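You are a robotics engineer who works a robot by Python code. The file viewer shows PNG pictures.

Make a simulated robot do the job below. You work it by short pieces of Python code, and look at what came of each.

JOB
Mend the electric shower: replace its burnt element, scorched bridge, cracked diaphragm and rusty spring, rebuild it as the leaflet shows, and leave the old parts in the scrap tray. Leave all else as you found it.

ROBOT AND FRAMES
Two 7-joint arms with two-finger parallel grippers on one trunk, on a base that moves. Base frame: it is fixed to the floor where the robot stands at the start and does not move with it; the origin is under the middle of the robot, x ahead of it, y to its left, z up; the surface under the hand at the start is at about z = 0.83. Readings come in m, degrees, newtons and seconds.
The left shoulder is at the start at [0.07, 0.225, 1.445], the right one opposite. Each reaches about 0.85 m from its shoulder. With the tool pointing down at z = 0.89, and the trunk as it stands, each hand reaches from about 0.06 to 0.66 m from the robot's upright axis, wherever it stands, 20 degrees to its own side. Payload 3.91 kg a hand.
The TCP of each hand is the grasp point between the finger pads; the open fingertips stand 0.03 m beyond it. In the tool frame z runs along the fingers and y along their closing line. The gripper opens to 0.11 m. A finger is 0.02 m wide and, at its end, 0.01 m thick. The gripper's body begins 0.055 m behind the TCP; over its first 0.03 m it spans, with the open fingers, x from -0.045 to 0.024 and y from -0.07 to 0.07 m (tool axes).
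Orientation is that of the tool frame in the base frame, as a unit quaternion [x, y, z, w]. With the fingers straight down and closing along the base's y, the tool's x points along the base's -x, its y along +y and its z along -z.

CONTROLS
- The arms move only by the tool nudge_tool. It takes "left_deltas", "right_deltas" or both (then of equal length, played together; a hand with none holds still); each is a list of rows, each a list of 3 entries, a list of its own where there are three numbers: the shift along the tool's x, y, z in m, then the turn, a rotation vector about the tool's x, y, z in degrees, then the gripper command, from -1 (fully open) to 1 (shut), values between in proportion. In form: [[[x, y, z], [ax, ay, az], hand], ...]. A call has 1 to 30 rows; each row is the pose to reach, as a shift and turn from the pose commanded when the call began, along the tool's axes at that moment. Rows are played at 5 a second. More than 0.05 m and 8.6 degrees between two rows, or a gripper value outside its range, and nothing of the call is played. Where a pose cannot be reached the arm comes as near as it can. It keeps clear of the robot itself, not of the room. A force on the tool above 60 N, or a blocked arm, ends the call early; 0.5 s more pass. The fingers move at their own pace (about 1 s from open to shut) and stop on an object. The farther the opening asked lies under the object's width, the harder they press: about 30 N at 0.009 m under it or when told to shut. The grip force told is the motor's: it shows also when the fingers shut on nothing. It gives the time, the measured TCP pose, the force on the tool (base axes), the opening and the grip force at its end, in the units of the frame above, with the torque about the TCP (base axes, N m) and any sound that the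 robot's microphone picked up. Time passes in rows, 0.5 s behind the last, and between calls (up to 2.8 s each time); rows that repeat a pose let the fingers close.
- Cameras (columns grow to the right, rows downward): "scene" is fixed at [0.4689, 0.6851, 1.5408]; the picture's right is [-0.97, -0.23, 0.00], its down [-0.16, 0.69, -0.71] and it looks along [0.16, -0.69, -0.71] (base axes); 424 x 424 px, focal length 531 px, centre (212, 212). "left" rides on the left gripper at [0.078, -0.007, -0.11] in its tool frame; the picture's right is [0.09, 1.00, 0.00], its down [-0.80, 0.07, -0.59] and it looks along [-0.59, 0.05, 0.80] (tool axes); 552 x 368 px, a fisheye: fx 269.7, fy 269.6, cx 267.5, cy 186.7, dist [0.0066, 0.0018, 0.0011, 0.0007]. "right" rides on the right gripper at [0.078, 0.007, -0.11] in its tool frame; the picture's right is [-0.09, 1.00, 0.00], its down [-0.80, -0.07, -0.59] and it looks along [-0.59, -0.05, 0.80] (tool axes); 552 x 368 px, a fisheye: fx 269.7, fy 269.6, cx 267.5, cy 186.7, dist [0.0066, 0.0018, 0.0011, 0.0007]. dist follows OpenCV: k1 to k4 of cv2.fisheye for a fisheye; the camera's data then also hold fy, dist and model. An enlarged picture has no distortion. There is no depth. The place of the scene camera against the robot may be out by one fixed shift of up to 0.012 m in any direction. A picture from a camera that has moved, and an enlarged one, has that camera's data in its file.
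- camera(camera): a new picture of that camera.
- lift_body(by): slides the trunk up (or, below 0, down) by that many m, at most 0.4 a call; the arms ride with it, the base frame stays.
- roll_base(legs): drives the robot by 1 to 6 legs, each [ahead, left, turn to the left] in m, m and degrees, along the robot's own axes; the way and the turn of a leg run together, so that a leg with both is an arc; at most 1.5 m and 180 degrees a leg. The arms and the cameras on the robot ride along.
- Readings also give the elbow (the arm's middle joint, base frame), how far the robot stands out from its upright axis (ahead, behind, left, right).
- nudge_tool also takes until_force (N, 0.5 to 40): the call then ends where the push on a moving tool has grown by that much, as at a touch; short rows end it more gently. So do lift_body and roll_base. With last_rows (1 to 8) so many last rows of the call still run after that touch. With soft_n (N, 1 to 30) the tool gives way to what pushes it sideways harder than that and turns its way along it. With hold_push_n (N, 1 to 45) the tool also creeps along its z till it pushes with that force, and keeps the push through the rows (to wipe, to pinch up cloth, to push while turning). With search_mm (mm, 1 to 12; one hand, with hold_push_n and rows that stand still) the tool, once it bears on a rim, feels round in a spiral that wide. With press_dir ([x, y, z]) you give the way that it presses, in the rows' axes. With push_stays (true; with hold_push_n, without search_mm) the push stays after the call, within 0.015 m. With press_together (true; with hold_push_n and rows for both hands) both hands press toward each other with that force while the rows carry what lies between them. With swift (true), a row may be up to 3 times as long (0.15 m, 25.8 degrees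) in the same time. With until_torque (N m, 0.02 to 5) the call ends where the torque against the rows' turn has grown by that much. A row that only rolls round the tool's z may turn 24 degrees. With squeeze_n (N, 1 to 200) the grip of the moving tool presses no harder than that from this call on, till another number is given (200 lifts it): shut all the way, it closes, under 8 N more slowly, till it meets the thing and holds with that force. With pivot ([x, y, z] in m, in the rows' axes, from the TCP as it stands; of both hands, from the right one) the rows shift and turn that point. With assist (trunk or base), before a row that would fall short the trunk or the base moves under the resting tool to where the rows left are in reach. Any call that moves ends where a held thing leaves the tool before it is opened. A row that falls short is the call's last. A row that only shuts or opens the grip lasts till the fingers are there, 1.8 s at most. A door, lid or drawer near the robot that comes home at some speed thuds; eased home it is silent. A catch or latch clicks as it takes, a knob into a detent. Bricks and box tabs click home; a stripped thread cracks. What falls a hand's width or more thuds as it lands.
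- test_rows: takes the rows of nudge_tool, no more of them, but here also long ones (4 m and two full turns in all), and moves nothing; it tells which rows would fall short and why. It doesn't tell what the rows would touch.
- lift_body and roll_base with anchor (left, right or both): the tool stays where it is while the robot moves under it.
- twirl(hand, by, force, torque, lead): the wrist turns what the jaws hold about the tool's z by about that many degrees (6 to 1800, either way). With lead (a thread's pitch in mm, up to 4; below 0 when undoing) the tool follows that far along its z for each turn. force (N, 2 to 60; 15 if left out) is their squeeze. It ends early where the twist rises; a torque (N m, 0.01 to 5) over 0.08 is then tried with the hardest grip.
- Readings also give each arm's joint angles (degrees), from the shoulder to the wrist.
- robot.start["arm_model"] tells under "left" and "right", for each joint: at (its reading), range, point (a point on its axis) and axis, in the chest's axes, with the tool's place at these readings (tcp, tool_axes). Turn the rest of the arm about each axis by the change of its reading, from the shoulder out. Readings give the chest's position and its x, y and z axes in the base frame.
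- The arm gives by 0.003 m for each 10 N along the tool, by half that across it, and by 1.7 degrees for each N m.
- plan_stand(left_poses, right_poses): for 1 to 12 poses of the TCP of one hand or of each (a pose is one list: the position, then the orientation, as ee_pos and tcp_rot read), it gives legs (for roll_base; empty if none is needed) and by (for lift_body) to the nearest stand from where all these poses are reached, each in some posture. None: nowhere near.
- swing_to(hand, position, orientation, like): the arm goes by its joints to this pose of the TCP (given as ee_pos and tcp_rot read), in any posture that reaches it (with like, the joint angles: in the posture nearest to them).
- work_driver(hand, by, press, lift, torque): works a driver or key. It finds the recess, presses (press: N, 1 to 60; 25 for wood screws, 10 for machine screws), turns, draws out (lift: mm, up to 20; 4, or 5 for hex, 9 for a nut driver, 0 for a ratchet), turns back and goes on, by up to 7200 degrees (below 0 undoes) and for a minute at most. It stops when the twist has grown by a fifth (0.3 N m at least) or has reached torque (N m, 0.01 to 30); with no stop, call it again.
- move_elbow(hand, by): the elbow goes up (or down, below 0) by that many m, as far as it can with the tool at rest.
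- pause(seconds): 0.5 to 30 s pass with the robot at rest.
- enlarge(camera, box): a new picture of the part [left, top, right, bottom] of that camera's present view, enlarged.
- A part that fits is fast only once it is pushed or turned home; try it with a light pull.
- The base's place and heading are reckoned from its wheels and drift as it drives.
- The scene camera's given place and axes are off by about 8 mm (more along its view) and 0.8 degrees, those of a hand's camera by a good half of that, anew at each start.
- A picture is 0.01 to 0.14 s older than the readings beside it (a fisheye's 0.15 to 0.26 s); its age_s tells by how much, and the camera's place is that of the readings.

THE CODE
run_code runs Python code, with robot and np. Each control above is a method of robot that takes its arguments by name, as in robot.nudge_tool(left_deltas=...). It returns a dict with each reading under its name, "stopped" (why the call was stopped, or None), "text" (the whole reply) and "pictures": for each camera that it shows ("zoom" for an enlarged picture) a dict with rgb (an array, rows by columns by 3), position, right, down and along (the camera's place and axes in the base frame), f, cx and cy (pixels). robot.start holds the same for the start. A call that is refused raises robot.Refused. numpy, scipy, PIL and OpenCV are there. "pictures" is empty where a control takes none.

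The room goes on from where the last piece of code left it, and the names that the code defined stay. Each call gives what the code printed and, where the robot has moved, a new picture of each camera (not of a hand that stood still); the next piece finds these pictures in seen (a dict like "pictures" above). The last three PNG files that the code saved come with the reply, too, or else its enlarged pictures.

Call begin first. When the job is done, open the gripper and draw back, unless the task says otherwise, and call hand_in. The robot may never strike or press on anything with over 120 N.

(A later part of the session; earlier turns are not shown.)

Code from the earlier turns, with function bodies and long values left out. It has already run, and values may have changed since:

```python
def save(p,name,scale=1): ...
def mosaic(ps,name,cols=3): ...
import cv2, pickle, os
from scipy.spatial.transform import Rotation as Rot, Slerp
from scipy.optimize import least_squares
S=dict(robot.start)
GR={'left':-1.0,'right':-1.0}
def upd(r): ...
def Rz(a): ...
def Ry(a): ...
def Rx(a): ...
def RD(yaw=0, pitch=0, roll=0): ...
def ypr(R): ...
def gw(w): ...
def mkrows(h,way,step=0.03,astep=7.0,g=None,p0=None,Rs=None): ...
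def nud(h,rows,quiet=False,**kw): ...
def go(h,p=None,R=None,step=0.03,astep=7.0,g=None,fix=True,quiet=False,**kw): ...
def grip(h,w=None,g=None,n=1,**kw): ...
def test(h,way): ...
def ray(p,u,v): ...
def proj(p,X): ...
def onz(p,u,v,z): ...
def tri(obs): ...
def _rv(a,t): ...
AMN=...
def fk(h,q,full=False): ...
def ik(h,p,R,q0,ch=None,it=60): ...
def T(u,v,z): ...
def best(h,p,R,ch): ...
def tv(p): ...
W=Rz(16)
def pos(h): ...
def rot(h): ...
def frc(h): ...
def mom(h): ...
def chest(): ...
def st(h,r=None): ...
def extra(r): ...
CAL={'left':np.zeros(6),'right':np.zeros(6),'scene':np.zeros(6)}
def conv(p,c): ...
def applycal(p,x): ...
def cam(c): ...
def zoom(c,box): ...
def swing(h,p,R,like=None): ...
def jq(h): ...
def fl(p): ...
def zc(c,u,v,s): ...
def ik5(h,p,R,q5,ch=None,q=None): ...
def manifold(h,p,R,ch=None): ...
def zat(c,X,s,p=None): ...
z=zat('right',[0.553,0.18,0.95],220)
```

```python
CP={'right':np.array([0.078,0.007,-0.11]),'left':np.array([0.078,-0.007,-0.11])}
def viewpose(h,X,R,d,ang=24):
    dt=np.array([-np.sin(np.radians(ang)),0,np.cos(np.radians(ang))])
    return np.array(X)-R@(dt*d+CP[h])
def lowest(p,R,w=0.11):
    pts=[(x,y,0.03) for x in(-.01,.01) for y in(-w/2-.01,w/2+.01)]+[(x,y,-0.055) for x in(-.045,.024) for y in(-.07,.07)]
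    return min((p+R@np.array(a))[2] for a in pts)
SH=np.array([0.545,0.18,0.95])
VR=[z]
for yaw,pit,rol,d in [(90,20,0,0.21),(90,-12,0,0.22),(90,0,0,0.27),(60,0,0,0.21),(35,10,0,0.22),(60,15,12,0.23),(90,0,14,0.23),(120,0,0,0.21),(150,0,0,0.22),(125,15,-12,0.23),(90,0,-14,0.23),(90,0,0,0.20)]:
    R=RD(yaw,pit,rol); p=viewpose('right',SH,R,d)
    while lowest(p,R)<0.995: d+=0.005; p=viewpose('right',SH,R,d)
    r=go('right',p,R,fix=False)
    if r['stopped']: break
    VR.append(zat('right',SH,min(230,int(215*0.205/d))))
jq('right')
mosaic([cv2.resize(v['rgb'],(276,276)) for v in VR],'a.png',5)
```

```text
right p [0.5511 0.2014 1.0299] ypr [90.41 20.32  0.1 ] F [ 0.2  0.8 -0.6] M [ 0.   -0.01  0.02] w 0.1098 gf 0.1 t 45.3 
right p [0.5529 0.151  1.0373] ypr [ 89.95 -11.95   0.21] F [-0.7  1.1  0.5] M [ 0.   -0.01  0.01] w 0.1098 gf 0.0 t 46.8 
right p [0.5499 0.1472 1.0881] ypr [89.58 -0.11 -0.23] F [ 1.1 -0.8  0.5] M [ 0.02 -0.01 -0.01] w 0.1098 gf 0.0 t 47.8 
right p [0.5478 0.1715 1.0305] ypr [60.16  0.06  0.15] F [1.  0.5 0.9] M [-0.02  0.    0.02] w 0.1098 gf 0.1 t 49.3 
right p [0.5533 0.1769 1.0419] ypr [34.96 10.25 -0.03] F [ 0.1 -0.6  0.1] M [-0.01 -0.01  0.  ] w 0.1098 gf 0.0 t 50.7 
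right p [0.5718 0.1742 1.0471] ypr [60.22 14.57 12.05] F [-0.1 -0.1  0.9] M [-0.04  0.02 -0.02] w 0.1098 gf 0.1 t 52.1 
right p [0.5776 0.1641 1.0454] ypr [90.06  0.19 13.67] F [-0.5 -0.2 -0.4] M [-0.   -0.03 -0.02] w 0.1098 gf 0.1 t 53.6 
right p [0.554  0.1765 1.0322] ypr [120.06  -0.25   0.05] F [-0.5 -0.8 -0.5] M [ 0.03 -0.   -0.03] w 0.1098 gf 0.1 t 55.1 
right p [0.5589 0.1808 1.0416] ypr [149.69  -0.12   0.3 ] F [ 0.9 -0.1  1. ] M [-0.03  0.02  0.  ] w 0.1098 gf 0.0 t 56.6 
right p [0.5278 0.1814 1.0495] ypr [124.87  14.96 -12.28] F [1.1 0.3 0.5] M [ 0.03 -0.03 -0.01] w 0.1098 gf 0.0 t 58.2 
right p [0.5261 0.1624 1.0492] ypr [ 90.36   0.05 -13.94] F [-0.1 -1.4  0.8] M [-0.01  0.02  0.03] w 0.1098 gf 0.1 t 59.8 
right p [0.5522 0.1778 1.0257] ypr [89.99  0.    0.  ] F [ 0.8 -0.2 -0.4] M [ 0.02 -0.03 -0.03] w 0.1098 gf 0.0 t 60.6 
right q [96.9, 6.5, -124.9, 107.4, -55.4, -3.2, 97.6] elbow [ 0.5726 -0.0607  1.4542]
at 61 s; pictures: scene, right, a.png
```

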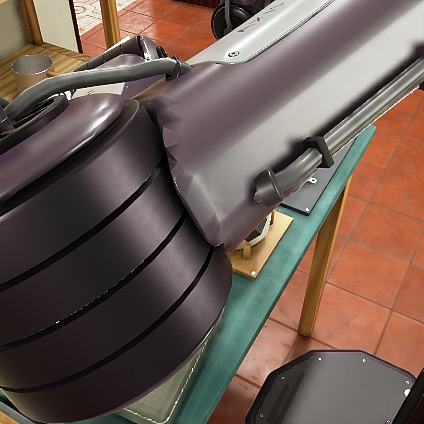

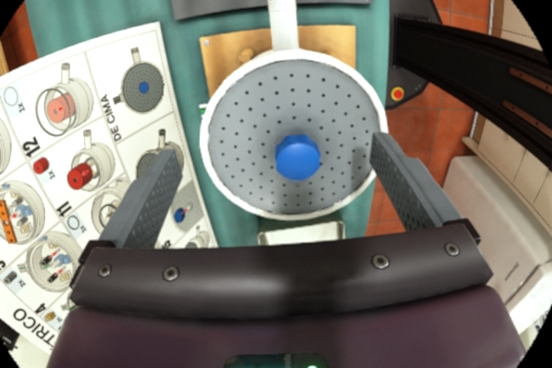

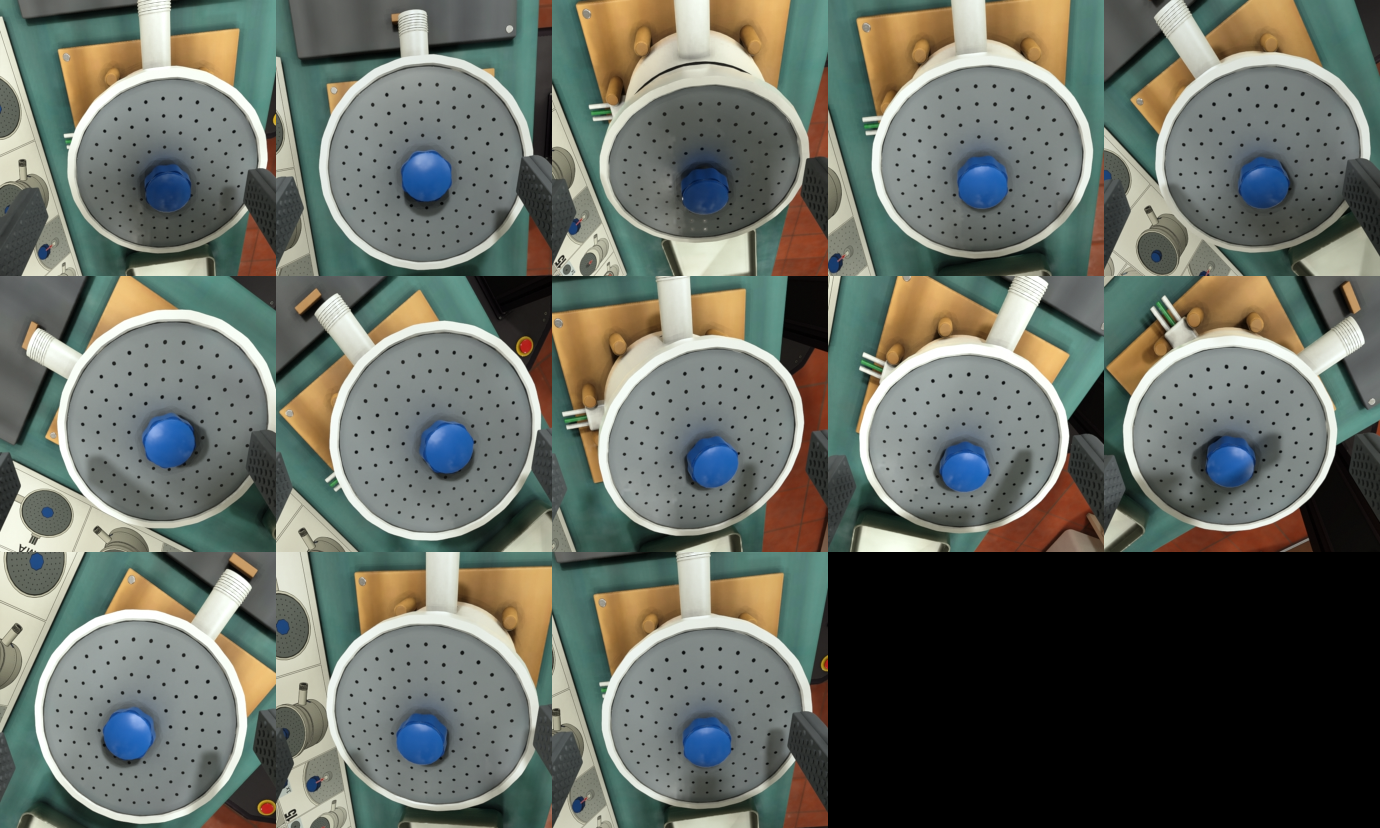

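```python
go('right',[0.54,-0.06,1.02],RD(90,0),fix=False); jq('right')
go('left',[0.52,0.36,1.04],RD(-90,0),fix=False); jq('left')
VL=[]
for yaw,pit,rol,d in [(-90,0,0,0.21),(-90,20,0,0.21),(-90,-12,0,0.22),(-90,0,0,0.27),(-60,0,0,0.21),(-35,10,0,0.22),(-60,15,-12,0.23),(-90,0,-14,0.23),(-120,0,0,0.21),(-150,0,0,0.22),(-125,15,12,0.23),(-90,0,14,0.23),(-90,0,0,0.20)]:
    R=RD(yaw,pit,rol); p=viewpose('left',SH,R,d)
    while lowest(p,R)<0.995: d+=0.005; p=viewpose('left',SH,R,d)
    r=go('left',p,R,fix=False,quiet=True)
    if r['stopped']: break
    VL.append(zat('left',SH,min(230,int(215*0.205/d))))
jq('left')
go('left',[0.52,0.40,1.03],RD(-90,0),fix=False); jq('left')
mosaic([cv2.resize(v['rgb'],(276,276)) for v in VL],'a.png',5)
```

```text
right p [ 0.5425 -0.0623  1.0211] ypr [89.99 -0.16  0.02] F [-0.3  0.5  0.6] M [ 0.02 -0.    0.01] w 0.1098 gf 0.1 t 62.7 
right q [95.3, 60.0, -127.4, 122.6, -60.1, -14.8, 57.6] elbow [ 0.4341 -0.2917  1.4278]
left p [0.5208 0.3586 1.04  ] ypr [-90.1   -0.02  -0.16] F [-0.5 -0.4  0.4] M [0.05 0.01 0.01] w 0.11 gf 0.1 t 65.9 
left q [80.8, 50.7, -108.8, 126.8, -72.2, -20.1, 74.3] elbow [0.4775 0.6288 1.3879]
left q [93.8, 6.8, -122.8, 105.6, -57.6, -4.8, 96.7] elbow [0.5736 0.4274 1.4474]
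left p [0.5176 0.3981 1.0307] ypr [-90.1   0.    0. ] F [ 0.5 -0.4 -0.9] M [ 0.02 -0.    0.  ] w 0.11 gf 0.0 t 88.9 
left q [88.5, 55.4, -123.7, 125.6, -60.8, -20.3, 65.5] elbow [0.4592 0.6472 1.429 ]
at 89 s; pictures: scene, right, left, a.png
```

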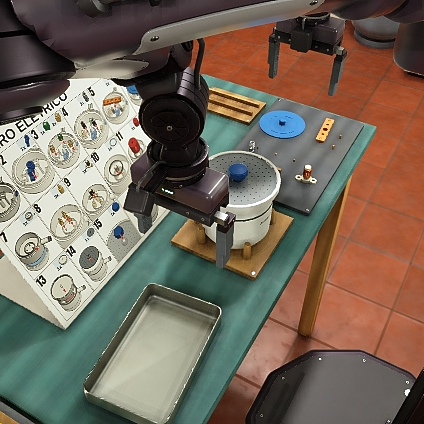

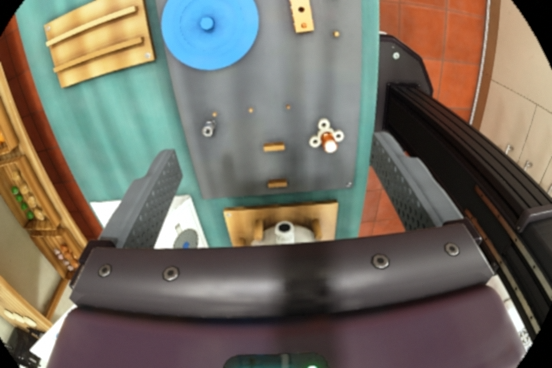

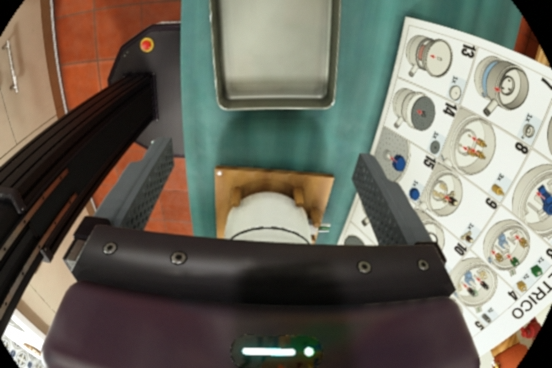

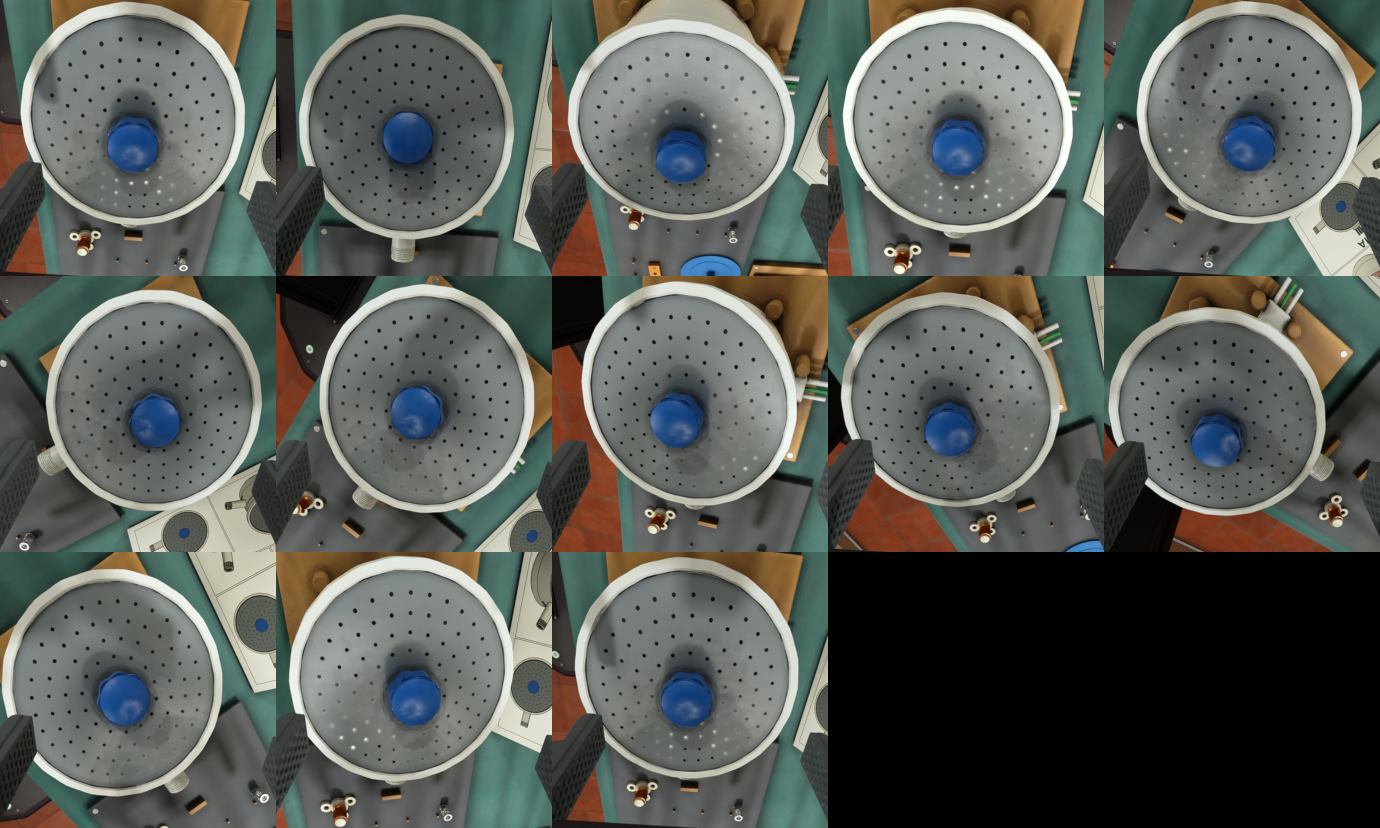

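```python
from scipy import ndimage as ndi
def holes(p):
    g=p['rgb'].astype(float).mean(2); bg=ndi.median_filter(g,17); d=(bg-ndi.gaussian_filter(g,0.8))/np.maximum(bg,30)
    lab,n=ndi.label(d>0.3); out=[]
    for i,s in enumerate(ndi.find_objects(lab)):
        m=lab[s]==i+1; a=m.sum()
        if 5<=a<=70 and max(m.shape)<=11 and a>0.5*m.size:
            w=d[s]*m; yy,xx=np.mgrid[s]; out.append(((w*xx).sum()/w.sum(),(w*yy).sum()/w.sum()))
    return np.array(out)
for v in VR+VL: v['holes']=holes(v)
print([len(v['holes']) for v in VR+VL])
def knobc(p):
    r=p['rgb'].astype(int); m=(r[...,2]>r[...,0]+50)&(r[...,2]>r[...,1]+25); lab,n=ndi.label(m); k=np.argmax(np.bincount(lab.ravel())[1:])+1
    yy,xx=np.nonzero(lab==k); return xx.mean(),yy.mean()
print(tri([(v,*knobc(v)) for v in VR])); print(tri([(v,*knobc(v)) for v in VL]))
v=VR[1]; X=np.array([onz(v,a,b,0.95) for a,b in v['holes']]); c=np.median(X,0)
s=least_squares(lambda c:[min(abs(np.hypot(*(x[:2]-c[:2]))-(c[2]+k*c[3])) for k in range(4)) for x in X],[*onz(v,*knobc(v),0.968)[:2],0.023,0.009],loss='soft_l1',f_scale=0.0003)
print(s.x); rr=np.hypot(*(X[:,:2]-s.x[:2]).T); an=np.degrees(np.arctan2(*(X[:,:2]-s.x[:2]).T[::-1]))
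for k in range(4):
    m=abs(rr-(s.x[2]+k*s.x[3]))<0.002; print(k,m.sum(),rr[m].mean(),np.round(np.sort(an[m])))
```

```text
[148, 116, 122, 102, 137, 122, 105, 119, 141, 142, 118, 116, 134, 129, 140, 131, 94, 94, 117, 121, 130, 153, 156, 128, 117, 122]
(array([0.5352, 0.1946, 0.9714]), [2.15, 1.99, 0.74, 2.02, 2.5, 3.76, 2.76, 1.74, 1.44, 3.93, 3.92, 1.38, 2.82])
(array([0.5385, 0.1945, 0.9724]), [2.01, 2.97, 0.75, 2.65, 0.93, 1.35, 1.56, 0.46, 0.73, 3.36, 1.7, 1.24, 1.36])
[0.5289 0.1861 0.0309 0.0183]
0 6 0.03060475878337691 [-77.   3.  45.  62.  99. 167.]
1 10 0.04927673833712532 [-175. -162. -149. -135. -122. -109.  -95.  -37.  -23.  121.]
2 7 0.06712189543942622 [16. 26. 36. 46. 55. 65. 75.]
3 5 0.08603866274735142 [-127. -122.  150.  154.  157.]
at 89 s; pictures: none, as the robot has not moved
```

```python
def inpts(v,z=0.95,c=(0.537,0.1945),rmax=0.058):
    X=np.array([onz(v,a,b,z) for a,b in v['holes']]); m=np.hypot(X[:,0]-c[0],X[:,1]-c[1])<rmax; return X[m],v['holes'][m]
X,_=inpts(VR[1]); print(len(X),X.mean(0))
def res(c,X):
    rr=np.hypot(X[:,0]-c[0],X[:,1]-c[1]); return np.min(np.abs(rr[:,None]-(c[2]+np.arange(4)*c[3])),1)
o=[least_squares(res,[X[:,0].mean()+a,X[:,1].mean()+b,0.023,0.009],args=(X,),loss='soft_l1',f_scale=0.0003) for a in(-.002,0,.002) for b in(-.002,0,.002)]
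s=min(o,key=lambda s:s.cost); print(s.x,s.cost)
rr=np.hypot(*(X[:,:2]-s.x[:2]).T); an=np.degrees(np.arctan2(*(X[:,:2]-s.x[:2]).T[::-1]))
for k in range(4):
    m=abs(rr-(s.x[2]+k*s.x[3]))<0.002; print(k,m.sum(),rr[m].mean(),np.round(np.sort(an[m])))
```

```text
79 [0.5412 0.1987 0.95  ]
[0.5353 0.1932 0.0258 0.0108] 4.2199461454843606e-06
0 14 0.02587987071193712 [-167. -141. -116.  -90.  -64.  -38.  -12.   13.   39.   65.   90.  116.  141.  167.]
1 20 0.03662010193878611 [-180. -162. -144. -126. -108.  -90.  -72.  -54.  -36.  -18.    0.   18.   36.   54.   72.   90.  108.  126.  144.  162.]
2 26 0.04738770555032228 [-173. -159. -145. -131. -118. -104.  -90.  -76.  -62.  -48.  -34.  -20.   -7.    7.   21.   35.   49.   63.   76.   90.  104.  118.  132.  146.  159.  173.]
3 16 0.058164520068828746 [-45. -33. -22. -11.   0.  12.  23.  34.  45.  56.  68.  79.  90. 101. 113. 124.]
at 89 s; pictures: none, as the robot has not moved
```

```python
NN=[14,20,26,32]
KA=np.array([(k,np.pi/2+2*np.pi*i/n) for k,n in enumerate(NN) for i in range(n)])
def pattern(x): # cx cy z yaw r0 dr
    r=x[4]+KA[:,0]*x[5]; a=KA[:,1]+x[3]
    return np.stack([x[0]+r*np.cos(a),x[1]+r*np.sin(a),np.full(len(r),x[2])],1)
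from scipy.spatial import cKDTree
def match(v):
    X,uv=inpts(v,0.956,rmax=0.064); bst=None
    for sc in (0.94,0.96,0.98,1.0):
        Pt=pattern([0,0,0,0,0.0258*sc,0.0108*sc])[:,:2]; tr=cKDTree(Pt)
        for a in np.arange(-.008,.0081,.001):
            for b in np.arange(-.008,.0081,.001):
                d,i=tr.query(X[:,:2]-[0.537+a,0.1945+b]); c=np.minimum(d,0.002).sum()
                if bst is None or c<bst[0]: bst=(c,d,i,sc)
    c,d,i,sc=bst; m=d<0.0015; Pt=pattern([0,0,0,0,0.0258,0.0108])[:,:2]
    H,_=cv2.findHomography(Pt[i[m]],uv[m],cv2.RANSAC,2.0); q=cv2.perspectiveTransform(Pt[None],H)[0]
    d,i=cKDTree(q).query(v['holes']); m=d<1.5; v['mi']=i[m]; v['muv']=v['holes'][m]; return m.sum(),round(d[m].mean(),2),sc
print([match(v) for v in VR+VL])
def bundle(Vs):
    n=len(Vs)
    def f(x):
        Pt=pattern(x[:6]); out=[]
        for k,v in enumerate(Vs):
            p=applycal(v,x[6:12]); e=x[12+6*k:18+6*k]; D=Rot.from_rotvec(e[3:]).as_matrix()
            p['position']=v['tp']+e[:3]+D@(p['position']-v['tp'])
            for kk in('right','down','along'): p[kk]=D@p[kk]
            out.append((proj(p,Pt[v['mi']])-v['muv']).ravel()/0.4); out.append(e/np.r_[[0.0004]*3,[0.002]*3])
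        out.append(x[6:12]/np.r_[[0.005]*3,[0.01]*3])
        return np.concatenate(out)
    x0=np.r_[0.537,0.1945,0.956,0,0.025,0.0105,np.zeros(6+6*n)]
    s=least_squares(f,x0,x_scale=0.001); C=np.linalg.inv(s.jac.T@s.jac)
    print('pat',s.x[:6]*1000,'\n cal mm',s.x[6:9]*1000,'deg',np.degrees(s.x[9:12]),'\n sd',np.sqrt(np.diag(C))[:12]*1000,'rms',np.sqrt(np.mean(s.fun**2)))
    E=s.x[12:].reshape(n,6); print(' pose noise mm',E[:,:3].std(0)*1000,'deg',np.degrees(E[:,3:].std(0)))
    return s.x
xr=bundle(VR); xl=bundle(VL)
```

```text
[(np.int64(89), np.float64(0.13), 0.96), (np.int64(92), np.float64(0.13), 0.98), (np.int64(80), np.float64(0.13), 0.96), (np.int64(89), np.float64(0.13), 0.96), (np.int64(89), np.float64(0.13), 0.96), (np.int64(91), np.float64(0.13), 0.96), (np.int64(90), np.float64(0.13), 0.96), (np.int64(89), np.float64(0.12), 0.98), (np.int64(89), np.float64(0.11), 0.96), (np.int64(89), np.float64(0.11), 0.96), (np.int64(91), np.float64(0.12), 0.96), (np.int64(89), np.float64(0.2), 0.96), (np.int64(89), np.float64(0.13), 0.98), (np.int64(66), np.float64(0.15), 0.94), (np.int64(92), np.float64(0.13), 0.94), (np.int64(64), np.float64(0.19), 0.94), (np.int64(62), np.float64(0.16), 0.94), (np.int64(68), np.float64(0.17), 0.94), (np.int64(92), np.float64(0.14), 0.94), (np.int64(84), np.float64(0.15), 0.94), (np.int64(71), np.float64(0.16), 0.94), (np.int64(71), np.float64(0.14), 0.94), (np.int64(88), np.float64(0.13), 0.94), (np.int64(81), np.float64(0.15), 0.94), (np.int64(66), np.float64(0.24), 0.94), (np.int64(66), np.float64(0.14), 0.94)]
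pat [539.5576 195.7169 958.9718  10.0997  25.0126  10.4156] 
 cal mm [-5.1029  2.0736 -2.4102] deg [-0.1093  0.1993 -0.3985] 
 sd [0.2477 0.2686 0.6184 3.0778 0.1582 0.0659 0.3531 0.488  1.4684 0.6645 1.8042 2.5972] rms 0.6354187634200977
 pose noise mm [1.1168 1.0412 0.7543] deg [0.2126 0.1934 0.7073]
pat [539.5351 195.5234 954.8874  -2.0205  24.2095  10.0793] 
 cal mm [-0.1923 -2.063  -1.4598] deg [0.0602 0.3581 0.135 ] 
 sd [0.2426 0.2639 0.6256 3.3909 0.1595 0.0664 0.3801 0.4905 1.5329 0.7249 1.9925 2.8603] rms 0.7412009580257434
 pose noise mm [0.5848 1.0545 0.956 ] deg [0.1973 0.1582 0.8166]
at 89 s; pictures: none, as the robot has not moved
```

```python
for Vs,x in((VR,xr),(VL,xl)):
    E=x[12:].reshape(-1,6)
    for v,e in zip(Vs,E):
        A=np.stack([v['raw'][k] for k in('right','down','along')],1)
        print(np.round(ypr(v['tR'])),np.round(v['tp'],3),np.round(e[:3]*1000,1),np.round(np.degrees(e[3:]),2),'camtool',np.round(v['tR'].T@(v['raw']['position']-v['tp'])*1000,1),np.round((v['tR'].T@A)[:,2],4),v['age_s'])
```

```text
[90. -0. -0.] [0.554 0.18  1.029] [ 1.4 -0.8 -0. ] [ 0.03  0.03 -0.18] camtool [  76.5    6.6 -111. ] [-0.5921 -0.0516  0.8043] 0.215
[90. 20.  0.] [0.551 0.201 1.03 ] [-0.7  1.8 -1.1] [ 0.27  0.03 -0.1 ] camtool [  78.9    6.4 -111.3] [-0.5913 -0.0534  0.8047] 0.213
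[ 90. -12.   0.] [0.553 0.151 1.037] [-0.  -1.1  0. ] [ 0.11  0.08 -0.11] camtool [  78.4    8.4 -110.1] [-0.5908 -0.0528  0.8051] 0.226
[90. -0. -0.] [0.55  0.147 1.088] [0.2 2.2 0.1] [-0.08 -0.04 -0.26] camtool [  78.3    7.2 -110.8] [-0.5928 -0.0511  0.8038] 0.224
[60.  0.  0.] [0.548 0.172 1.031] [-1.8 -0.1  0.5] [0.04 0.06 0.61] camtool [  78.     5.8 -109.5] [-0.5925 -0.0531  0.8039] 0.221
[35. 10. -0.] [0.553 0.177 1.042] [0.2 0.2 0.8] [ 0.   -0.   -0.22] camtool [  79.2    6.6 -108.5] [-0.5929 -0.0528  0.8036] 0.218
[60. 15. 12.] [0.572 0.174 1.047] [-1.1  0.2  0.4] [-0.07 -0.06 -0.07] camtool [  78.1    6.6 -108.8] [-0.5913 -0.0544  0.8046] 0.198
[90.  0. 14.] [0.578 0.164 1.045] [ 0.1 -0.9 -0.1] [-0.14  0.12 -0.11] camtool [  77.7    9.1 -109.3] [-0.5915 -0.0527  0.8047] 0.212
[120.  -0.   0.] [0.554 0.177 1.032] [-0.8 -1.  -0.9] [-0.24  0.41 -0.64] camtool [  77.6    5.9 -110. ] [-0.5924 -0.0524  0.804 ] 0.225
[150.  -0.   0.] [0.559 0.181 1.042] [-1.2 -0.6 -0.9] [-0.1   0.04 -0.78] camtool [  78.1    6.2 -109.7] [-0.5918 -0.0519  0.8044] 0.222
[125.  15. -12.] [0.528 0.181 1.05 ] [-0.1  0.1  1.8] [ 0.14 -0.05 -0.12] camtool [  77.1    7.1 -109.7] [-0.5914 -0.051   0.8047] 0.202
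[ 90.   0. -14.] [0.526 0.162 1.049] [ 2.1  1.1 -0.1] [-0.64 -0.34  2.21] camtool [  77.6    7.6 -109.9] [-0.5902 -0.0548  0.8054] 0.215
[90.  0.  0.] [0.552 0.178 1.026] [ 1.7 -1.  -0.4] [-0.17 -0.41 -0.19] camtool [  79.     6.6 -110.9] [-0.5903 -0.0525  0.8056] 0.213
[-90.  -0.  -0.] [0.551 0.188 1.033] [-0.9 -2.  -0.5] [-0.05  0.05  0.15] camtool [  76.8   -6.  -108.7] [-0.5892  0.0536  0.8063] 0.204
[-90.  20.   0.] [0.552 0.157 1.029] [ 0.8  1.6 -0.7] [ 0.06 -0.09  0.15] camtool [  76.9   -6.8 -109.9] [-0.5902  0.0537  0.8055] 0.2
[-90. -12.   0.] [0.549 0.21  1.038] [ 0.3  1.2 -0.7] [0.01 0.04 0.23] camtool [  77.    -6.4 -109.6] [-0.5923  0.0521  0.8041] 0.196
[-90.   0.   0.] [0.554 0.211 1.086] [-0.1  1.8 -1.3] [ 0.13 -0.05  0.15] camtool [  77.4   -6.6 -110.3] [-0.5925  0.0525  0.8038] 0.192
[-60.   0.  -0.] [0.548 0.191 1.029] [ 0.5 -0.3  2.4] [-0.07 -0.07 -0.27] camtool [  78.4   -7.5 -108.5] [-0.5925  0.0542  0.8037] 0.206
[-35.  10.  -0.] [0.552 0.183 1.043] [ 0.6 -0.2  0.6] [ 0.05 -0.06  0.21] camtool [  77.7   -7.  -109.2] [-0.5942  0.052   0.8026] 0.219
[-60.  15. -12.] [0.574 0.186 1.048] [-0.  -0.4 -0.6] [-0.01 -0.05  0.09] camtool [  76.8   -6.4 -110.5] [-0.5919  0.0506  0.8043] 0.216
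[-90.  -0. -14.] [0.577 0.194 1.045] [ 0.3 -0.3  0.2] [0.39 0.07 0.61] camtool [  79.2   -7.  -109.2] [-0.594   0.0532  0.8026] 0.197
[-120.    0.    0.] [0.554 0.185 1.032] [-0.7  0.9  0.8] [0.12 0.36 0.81] camtool [  76.3   -4.8 -108.5] [-0.5935  0.0526  0.8031] 0.193
[-150.   -0.   -0.] [0.558 0.179 1.042] [ 0.6 -1.  -0.1] [ 0.   -0.02  0.11] camtool [  77.7   -6.  -108.3] [-0.5929  0.0506  0.8037] 0.207
[-125.   15.   12.] [0.529 0.179 1.051] [-0.  -0.6  0.9] [-0.07  0.05  0.29] camtool [  77.    -7.7 -108.5] [-0.5935  0.0543  0.803 ] 0.203
[-90.  -0.  14.] [0.527 0.196 1.049] [-0.2 -0.4  0. ] [ 0.62 -0.41 -2.7 ] camtool [  76.4   -6.7 -107.8] [-0.59    0.0529  0.8057] 0.217
[-90.   0.  -0.] [0.554 0.187 1.026] [-1.2 -0.6 -1. ] [-0.08  0.02  0.13] camtool [  76.5   -6.9 -110.3] [-0.5923  0.0515  0.8041] 0.214
at 89 s; pictures: none, as the robot has not moved
```

```python
def fkw(h):
    c,C=chest(); a,b=fk(h,S[h+'_joint angles']); return C@a+c,C@b
def rep(h,tag):
    p=cam(h); a,b=fkw(h)
    A=np.stack([p['raw'][k] for k in('right','down','along')],1)
    print(tag,np.round(pos(h)*1000,1),np.round(ypr(rot(h)),2),'cam',np.round((p['raw']['position']-rot(h)@CP[h])*1000,1),np.round(A[:,2],4),'fk',np.round(a*1000,1),np.round(ypr(b),2),S['chest position'],S['time_s'])
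for i in range(3):
    upd(robot.pause(seconds=0.5)); rep('right','pause')
for i in range(3):
    nud('right',[[[0,0,0],[0,0,0],-1]]); rep('right','zero')
for i in range(3):
    nud('right',[[[0.01,0,0],[0,0,0],-1]]*2); rep('right','+x')
    nud('right',[[[-0.01,0,0],[0,0,0],-1]]*2); rep('right','-x')
```

```text
pause [ 542.2  -64.9 1021.1] [89.99  0.    0.  ] cam [ 540.8  -64.3 1021.2] [ 0.0535  0.592  -0.8042] fk [ 537.3  -65.6 1021.8] [89.93  0.05 -0.2 ] [0.2513, 0.1217, 1.4448] 89.4
pause [ 542.   -64.9 1021.1] [89.99  0.    0.  ] cam [ 540.7  -64.2 1021.2] [ 0.0534  0.592  -0.8041] fk [ 537.2  -65.7 1021.8] [89.93  0.05 -0.2 ] [0.2512, 0.1217, 1.4448] 89.9
pause [ 542.   -64.8 1021.1] [89.99  0.    0.  ] cam [ 540.7  -64.1 1021.2] [ 0.0534  0.592  -0.8042] fk [ 537.2  -65.6 1021.9] [89.93  0.05 -0.2 ] [0.2512, 0.1218, 1.4448] 90.4
zero [ 541.1  -63.3 1021.5] [89.99  0.    0.  ] cam [ 541.4  -63.1 1021.3] [ 0.0538  0.5917 -0.8043] fk [ 537.3  -64.5 1022.2] [89.96  0.02 -0.15] [0.2511, 0.1218, 1.4448] 91.3
zero [ 541.3  -63.2 1021.5] [89.99  0.    0.  ] cam [ 541.6  -63.  1021.4] [ 0.0538  0.5916 -0.8043] fk [ 537.4  -64.4 1022.2] [89.96  0.02 -0.15] [0.2512, 0.1218, 1.4448] 91.6
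zero [ 541.2  -63.3 1021.6] [89.99  0.    0.  ] cam [ 541.5  -63.  1021.4] [ 0.0538  0.5917 -0.8043] fk [ 537.4  -64.4 1022.2] [89.96  0.02 -0.15] [0.2512, 0.1218, 1.4448] 91.9
+x [ 541.8  -71.  1020.3] [89.99 -0.16  0.02] cam [ 539.4  -72.4 1021.1] [ 0.0529  0.5905 -0.8054] fk [ 536.9  -73.7 1021.9] [89.89 -0.05 -0.2 ] [0.2511, 0.1218, 1.4448] 92.8
-x [ 542.   -62.3 1020.3] [89.99  0.    0.  ] cam [ 540.2  -61.5 1021.7] [ 0.0536  0.5906 -0.8053] fk [ 536.4  -63.  1021.6] [89.86  0.03 -0.16] [0.2515, 0.1222, 1.4448] 93.3
+x [ 540.6  -72.3 1019.9] [89.99 -0.16  0.02] cam [ 539.8  -72.4 1020.7] [ 0.0533  0.592  -0.8042] fk [ 535.5  -73.5 1021.3] [89.9  -0.05 -0.15] [0.251, 0.1217, 1.4448] 94.1
-x [ 540.2  -62.1 1020.9] [89.99  0.    0.  ] cam [ 540.3  -61.5 1020.1] [ 0.0543  0.5902 -0.8054] fk [ 536.2  -62.5 1021.8] [89.9   0.03 -0.24] [0.2513, 0.1218, 1.4448] 94.8
+x [ 539.1  -72.2 1020.3] [89.99 -0.16  0.02] cam [ 539.1  -71.9 1019.5] [ 0.0552  0.5926 -0.8036] fk [ 536.3  -73.9 1022.5] [89.94 -0.09 -0.22] [0.2515, 0.1203, 1.4459] 95.5
-x [ 539.7  -62.1 1021.3] [89.99  0.    0.  ] cam [ 538.9  -62.6 1020.2] [ 0.0517  0.5898 -0.8059] fk [ 537.1  -62.7 1022.3] [89.94  0.02 -0.15] [0.2532, 0.1223, 1.4449] 96.0
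at 96 s; pictures: scene
```

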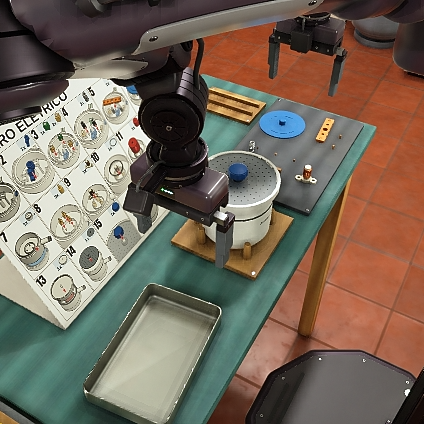

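```python
FG={}
for h in('right','left'):
    if h=='right': b=[(168,165),(382,148)]
    else: b=[(165,152),(365,168)]
    FG[h]=[zc(h,u,v,70) for u,v in b]
    grip(h,g=1,n=3,squeeze_n=10); upd(robot.pause(seconds=0.5)); print(S[h+'_grip_width'])
    FG[h].append(zc(h,272 if h=='right' else 263,155,70))
    grip(h,g=-1,n=2)
mosaic(FG['right']+FG['left'],'a.png')
```

```text
right p [ 0.5396 -0.0618  1.0211] ypr [90.06 -0.02 -0.16] F [-0.1  0.5  0.4] M [0.02 0.02 0.  ] w 0.0262 gf 0.1 t 101.9 
0.011
right p [ 0.5392 -0.0621  1.0208] ypr [89.99 -0.02 -0.16] F [ 0.7 -0.4 -0.1] M [-0.01  0.02 -0.01] w 0.1093 gf 0.0 t 105.0 
left p [0.5164 0.398  1.03  ] ypr [-90.01   0.     0.  ] F [-0.6 -0.2  1.2] M [-0.01  0.01  0.  ] w 0.0265 gf 0.0 t 110.9 
0.0141
left p [0.5167 0.3978 1.0296] ypr [-89.94  -0.02  -0.16] F [-0.2  0.5  0.8] M [-0.02  0.03  0.01] w 0.11 gf 0.0 t 113.7
at 114 s; pictures: scene, a.png
```

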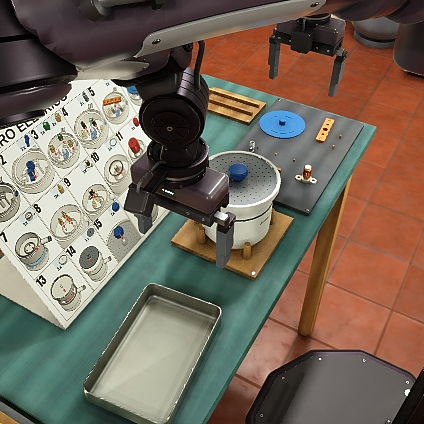

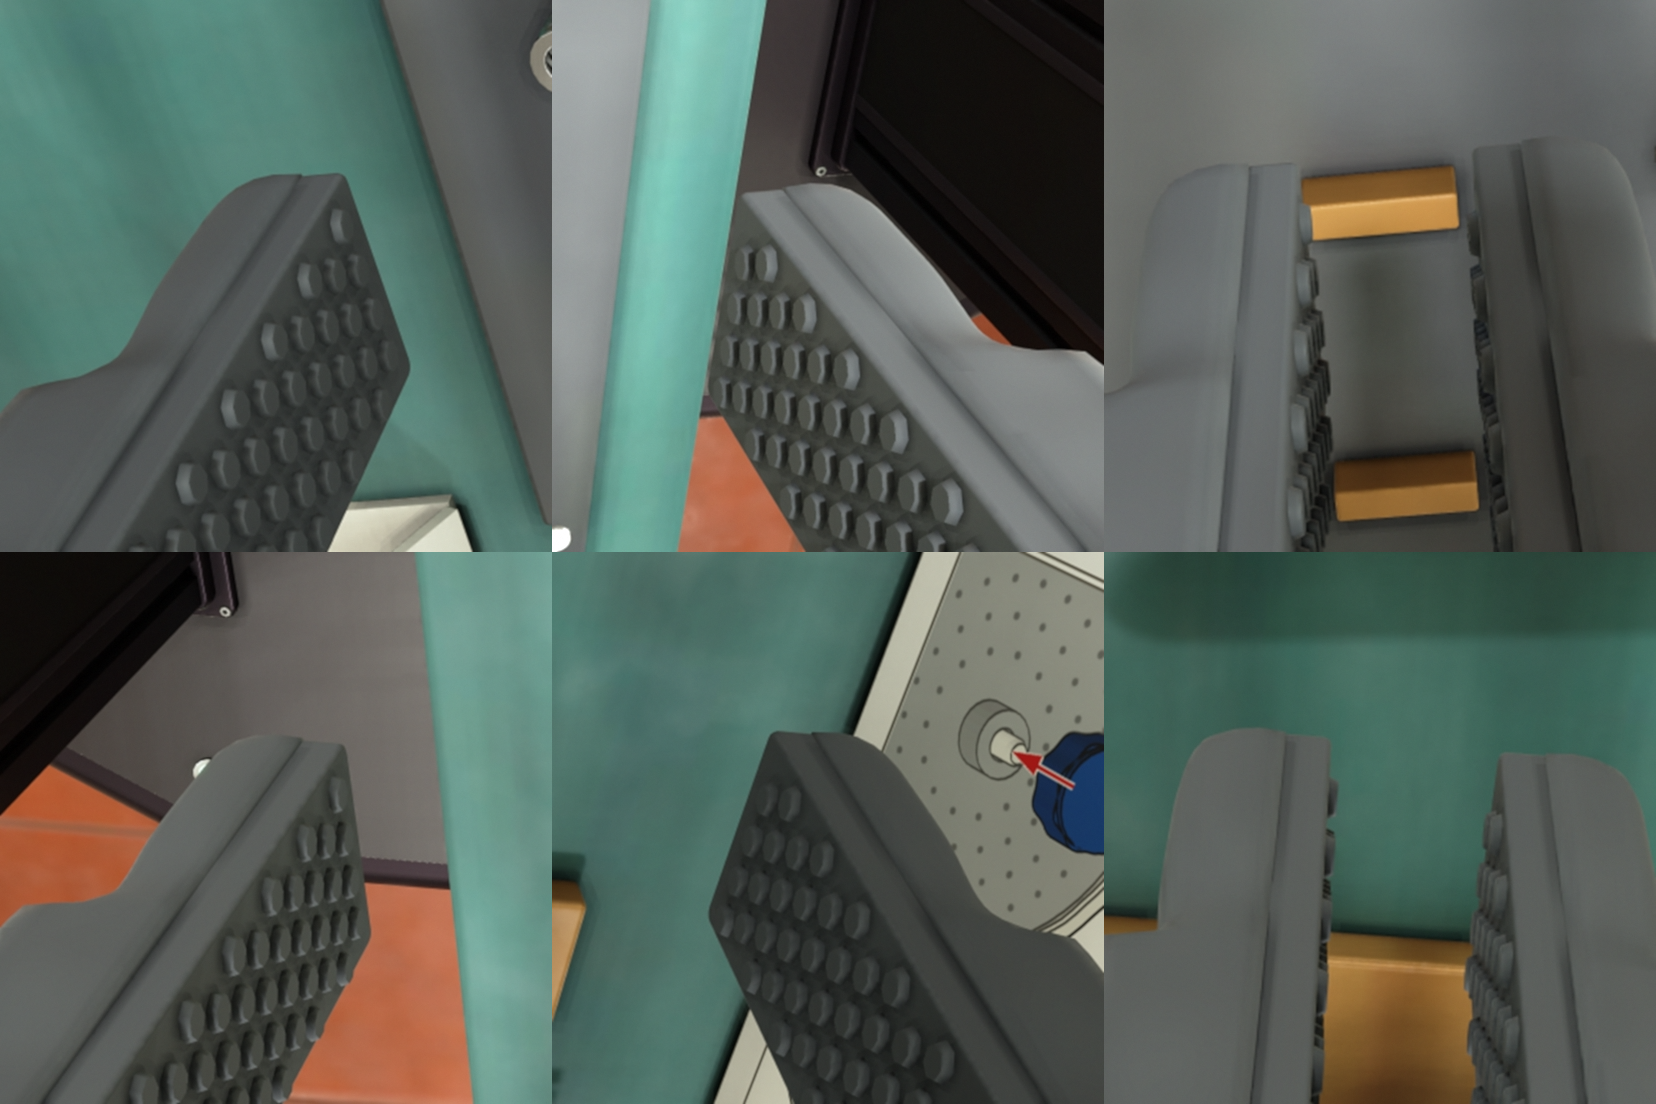

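```python
def rawA(v): return Rot.from_matrix(np.stack([v['raw'][k] for k in('right','down','along')],1)).as_matrix()
NOM={}
for h,Vs in(('right',VR),('left',VL)):
    NOM[h]=(CP[h],Rot.from_matrix([v['tR'].T@rawA(v) for v in Vs]).mean().as_matrix())
def toolpose(v):
    cp,cA=NOM[v['cam']]; R=Rot.from_matrix([v['tR'],rawA(v)@cA.T]).mean().as_matrix()
    return (v['tp']+v['raw']['position']-R@cp)/2,R
def setpose(v,tp,R,x=None):
    v=dict(v); cp,cA=NOM[v['cam']]; x=CAL[v['cam']] if x is None else x
    v['position']=tp+R@(cp+cA@x[:3]); B=R@cA@Rot.from_rotvec(x[3:6]).as_matrix(); v['right'],v['down'],v['along']=B.T
    v['P']=tp; v['R']=R; return v
FC={'right':[(0,1,-1,345,175),(0,-1,-1,410,368),(1,1,1,190,194),(1,-1,1,156,385)],'left':[(0,1,-1,345,192),(0,-1,-1,371,380),(1,1,1,220,181),(1,-1,1,156,361)]}
ALL=VR+VL; TPS=[toolpose(v) for v in ALL]; n=len(ALL)
def f(x):
    out=[]; cal={'right':x[6:12],'left':x[12:18]}; fa,fw,fz=x[18:21]; Pt=pattern(x[:6])
    for k,v in enumerate(ALL):
        e=x[24+6*k:30+6*k]; tp,R=TPS[k]; off=x[21:24] if v['cam']=='left' else 0
        p=setpose(v,tp+e[:3]+off,Rot.from_rotvec(e[3:]).as_matrix()@R,cal[v['cam']])
        out.append((proj(p,Pt[v['mi']])-v['muv']).ravel()/0.4)
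        ee=e/np.r_[[0.0007]*3,[0.002]*3]; s=np.linalg.norm(ee); out.append(ee*np.sqrt(12*np.log1p(s*s/12))/max(s,1e-9) if s>1e-6 else ee)
    for h in cal:
        for i,sx,sy,u,v in FC[h]:
            p=setpose(FG[h][i],np.zeros(3),np.eye(3),cal[h]); out.append((proj(p,[sx*fa,sy*fw,fz])-[u,v])/3)
        out.append(cal[h]/np.r_[[0.004]*3,[0.008]*3])
    out.append(np.array([(fa-0.01)/0.001,(fw-0.0555)/0.0006,(fz-0.03)/0.001])); out.append(x[21:24]/0.001)
    return np.concatenate(out)
x0=np.r_[0.5395,0.1956,0.957,0,0.025,0.0104,np.zeros(12),0.01,0.0555,0.03,np.zeros(3+6*n)]
s=least_squares(f,x0,x_scale=0.001,max_nfev=30); X=s.x; sd=np.sqrt(np.diag(np.linalg.inv(s.jac.T@s.jac)))
print('pat',X[:6]*1000,sd[:6]*1000)
for h,a in(('right',6),('left',12)): print(h,X[a:a+3]*1000,np.degrees(X[a+3:a+6]),sd[a:a+3]*1000,np.degrees(sd[a+3:a+6]))
print('finger',X[18:21]*1000,'off',X[21:24]*1000); print(np.round(s.fun[-34:],1))
E=X[24:].reshape(n,6); print(np.median(abs(E[:,:3]),0)*1000,np.degrees(np.median(abs(E[:,3:]),0)))
CAL['right']=X[6:12].copy(); CAL['left']=X[12:18].copy(); PAT=X[:6].copy()
```

```text
pat [539.9354 195.2893 956.7041   0.7278  23.9583   9.9759] [0.2838 0.3772 0.8602 1.5556 0.1581 0.0659]
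right [-3.4358 -1.3144  8.2141] [-0.1366 -0.1829  0.2148] [0.2206 0.4558 1.2859] [0.0468 0.0657 0.0779]
left [-0.4513 -2.174  -0.294 ] [ 0.0499  0.5338 -0.1591] [0.2322 0.4581 1.3433] [0.0482 0.0672 0.078 ]
finger [ 9.495  55.9958 28.1545] off [ 0.3519 -0.6615  0.2624]
[ 0.  -0.4  0.3 -1.2 -0.3  0.3  0.3  0.9 -0.9 -0.3  2.1 -0.3 -0.4  0.5 -0.1  0.1 -0.1  0.5 -0.1 -0.5  0.2 -0.4 -0.1 -0.5 -0.1  0.1  1.2 -0.3 -0.5  0.8 -1.8
  0.4 -0.7  0.3]
[0.3807 0.6007 0.5949] [0.0462 0.0526 0.065 ]
at 114 s; pictures: none, as the robot has not moved
```

```python
def conv(p,c):
    p=dict(p)
    for k in('position','right','down','along'): p[k]=W@np.array(p[k],float)
    p['raw']={k:p[k].copy() for k in('position','right','down','along')}; p['cam']=c
    if c=='scene': return applycal(p,CAL[c])
    p['tp']=pos(c); p['tR']=rot(c)
    return setpose(p,*toolpose(p))
CMD={}
def sync(h):
    p=cam(h); CMD[h]=(p['P'].copy(),p['R'].copy()); return CMD[h]
def wait(s=0.5):
    r=upd(robot.pause(seconds=s)); extra(r); return r
def nud(h,rows,quiet=False,**kw):
    p0,Rs=CMD[h]
    r=upd(robot.nudge_tool(**{h+'_deltas':rows},**kw)); GR[h]=rows[-1][2]; extra(r)
    CMD[h]=(p0+Rs@np.array(rows[-1][0]),Rs@Rot.from_rotvec(np.radians(rows[-1][1])).as_matrix())
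    if r['stopped'] or 'out of reach' in r['text'] or any(k in kw for k in('hold_push_n','soft_n','search_mm')):
        sync(h)
    return r
def go(h,p=None,R=None,step=0.03,astep=7.0,g=None,quiet=False,hold=1,**kw):
    p=CMD[h][0] if p is None else np.array(p,float); R=CMD[h][1] if R is None else R
    for k in range(6):
        rows=mkrows(h,[(p,R)],step,astep,g,*CMD[h]); more=len(rows)+hold>30
        rows=rows[:30] if more else rows+[rows[-1]]*hold
        r=nud(h,rows,**kw)
        if r['stopped'] or not more or 'out of reach' in r['text']: break
    if not quiet: st(h)
    return r
def rel(h,d,**kw): return go(h,CMD[h][0]+np.array(d,float),None,**kw)
def look(h,X=None,s=100):
    return cam(h) if X is None else zat(h,X,s)
def draw(p,circles=(),pts=(),scale=1,lines=()):
    im=cv2.resize(p['rgb'],None,fx=scale,fy=scale,interpolation=cv2.INTER_CUBIC) if scale!=1 else p['rgb'].copy()
    im=np.ascontiguousarray(im); f=lambda uv:((np.array(uv)+0.5)*scale-0.5)
    cols=[(255,0,0),(0,255,0),(255,255,0),(255,0,255),(0,255,255),(255,128,0)]
    for k,(c,r) in enumerate(circles):
        a=np.linspace(0,2*np.pi,49)[:-1]; uv=f(proj(p,np.array(c)+r*np.stack([np.cos(a),np.sin(a),0*a],1)))
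        for q in uv: cv2.circle(im,(int(round(q[0]*16)),int(round(q[1]*16))),16,cols[k%6],-1,cv2.LINE_AA,4)
    for k,X in enumerate(pts):
        q=f(proj(p,X)); cv2.drawMarker(im,(int(round(q[0])),int(round(q[1]))),cols[k%6],cv2.MARKER_CROSS,11,1)
    for k,(a,b) in enumerate(lines):
        q=f(proj(p,[a,b])); cv2.line(im,tuple(int(round(t*16)) for t in q[0]),tuple(int(round(t*16)) for t in q[1]),cols[k%6],1,cv2.LINE_AA,4)
    return im
def ortho(p,c,half,z=None,res=0.0002):
    # plan view: picture up = +u (away from robot), picture right = -v
    z=c[2] if z is None else z; n=int(round(2*half/res)); t=(np.arange(n)-n/2)*res
    X=np.stack([np.repeat(c[0]-t,n),np.tile(c[1]-t,n),np.full(n*n,z)],1); uv=proj(p,X).reshape(n,n,2).astype(np.float32)
    return cv2.remap(p['rgb'],uv[...,0],uv[...,1],cv2.INTER_CUBIC)
for h in('left','right'): print(sync(h)[0])
MV=[]
for p_,R in [([0.53,-0.06,0.95],RD(90,10)),([0.53,-0.14,0.95],RD(90,10)),([0.53,-0.06,0.95],RD(10,0)),([0.66,-0.13,0.95],RD(10,0))]:
    go('right',p_,R,hold=3); MV.append(zoom('right',[153,5,383,235]))
jq('right')
mosaic(MV,'a.png',2)
```

```text
[0.5168 0.3969 1.0302]
[ 0.5387 -0.0614  1.0204]
right p [ 0.5322 -0.0611  0.9511] ypr [89.93  9.85  0.09] F [ 0.6 -0.9 -1.1] M [-0.03 -0.01 -0.01] w 0.1093 gf 0.1 t 115.0 
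right p [ 0.5285 -0.141   0.949 ] ypr [89.93  9.85  0.09] F [-0.1 -0.8  0.1] M [0.05 0.03 0.03] w 0.1093 gf 0.0 t 116.5 
right p [ 0.531  -0.0607  0.9508] ypr [9.93 0.   0.  ] F [ 0.2 -0.   0.1] M [-0.01 -0.02  0.02] w 0.1093 gf 0.1 t 119.7 
right p [ 0.6594 -0.1307  0.9497] ypr [9.93 0.   0.  ] F [0.2 0.4 0.3] M [0.   0.02 0.  ] w 0.1093 gf 0.1 t 121.4 
right q [70.3, 51.8, -106.5, 83.2, -56.7, -8.4, 110.4] elbow [ 0.4564 -0.2632  1.372 ]
at 121 s; pictures: scene, right, a.png
```

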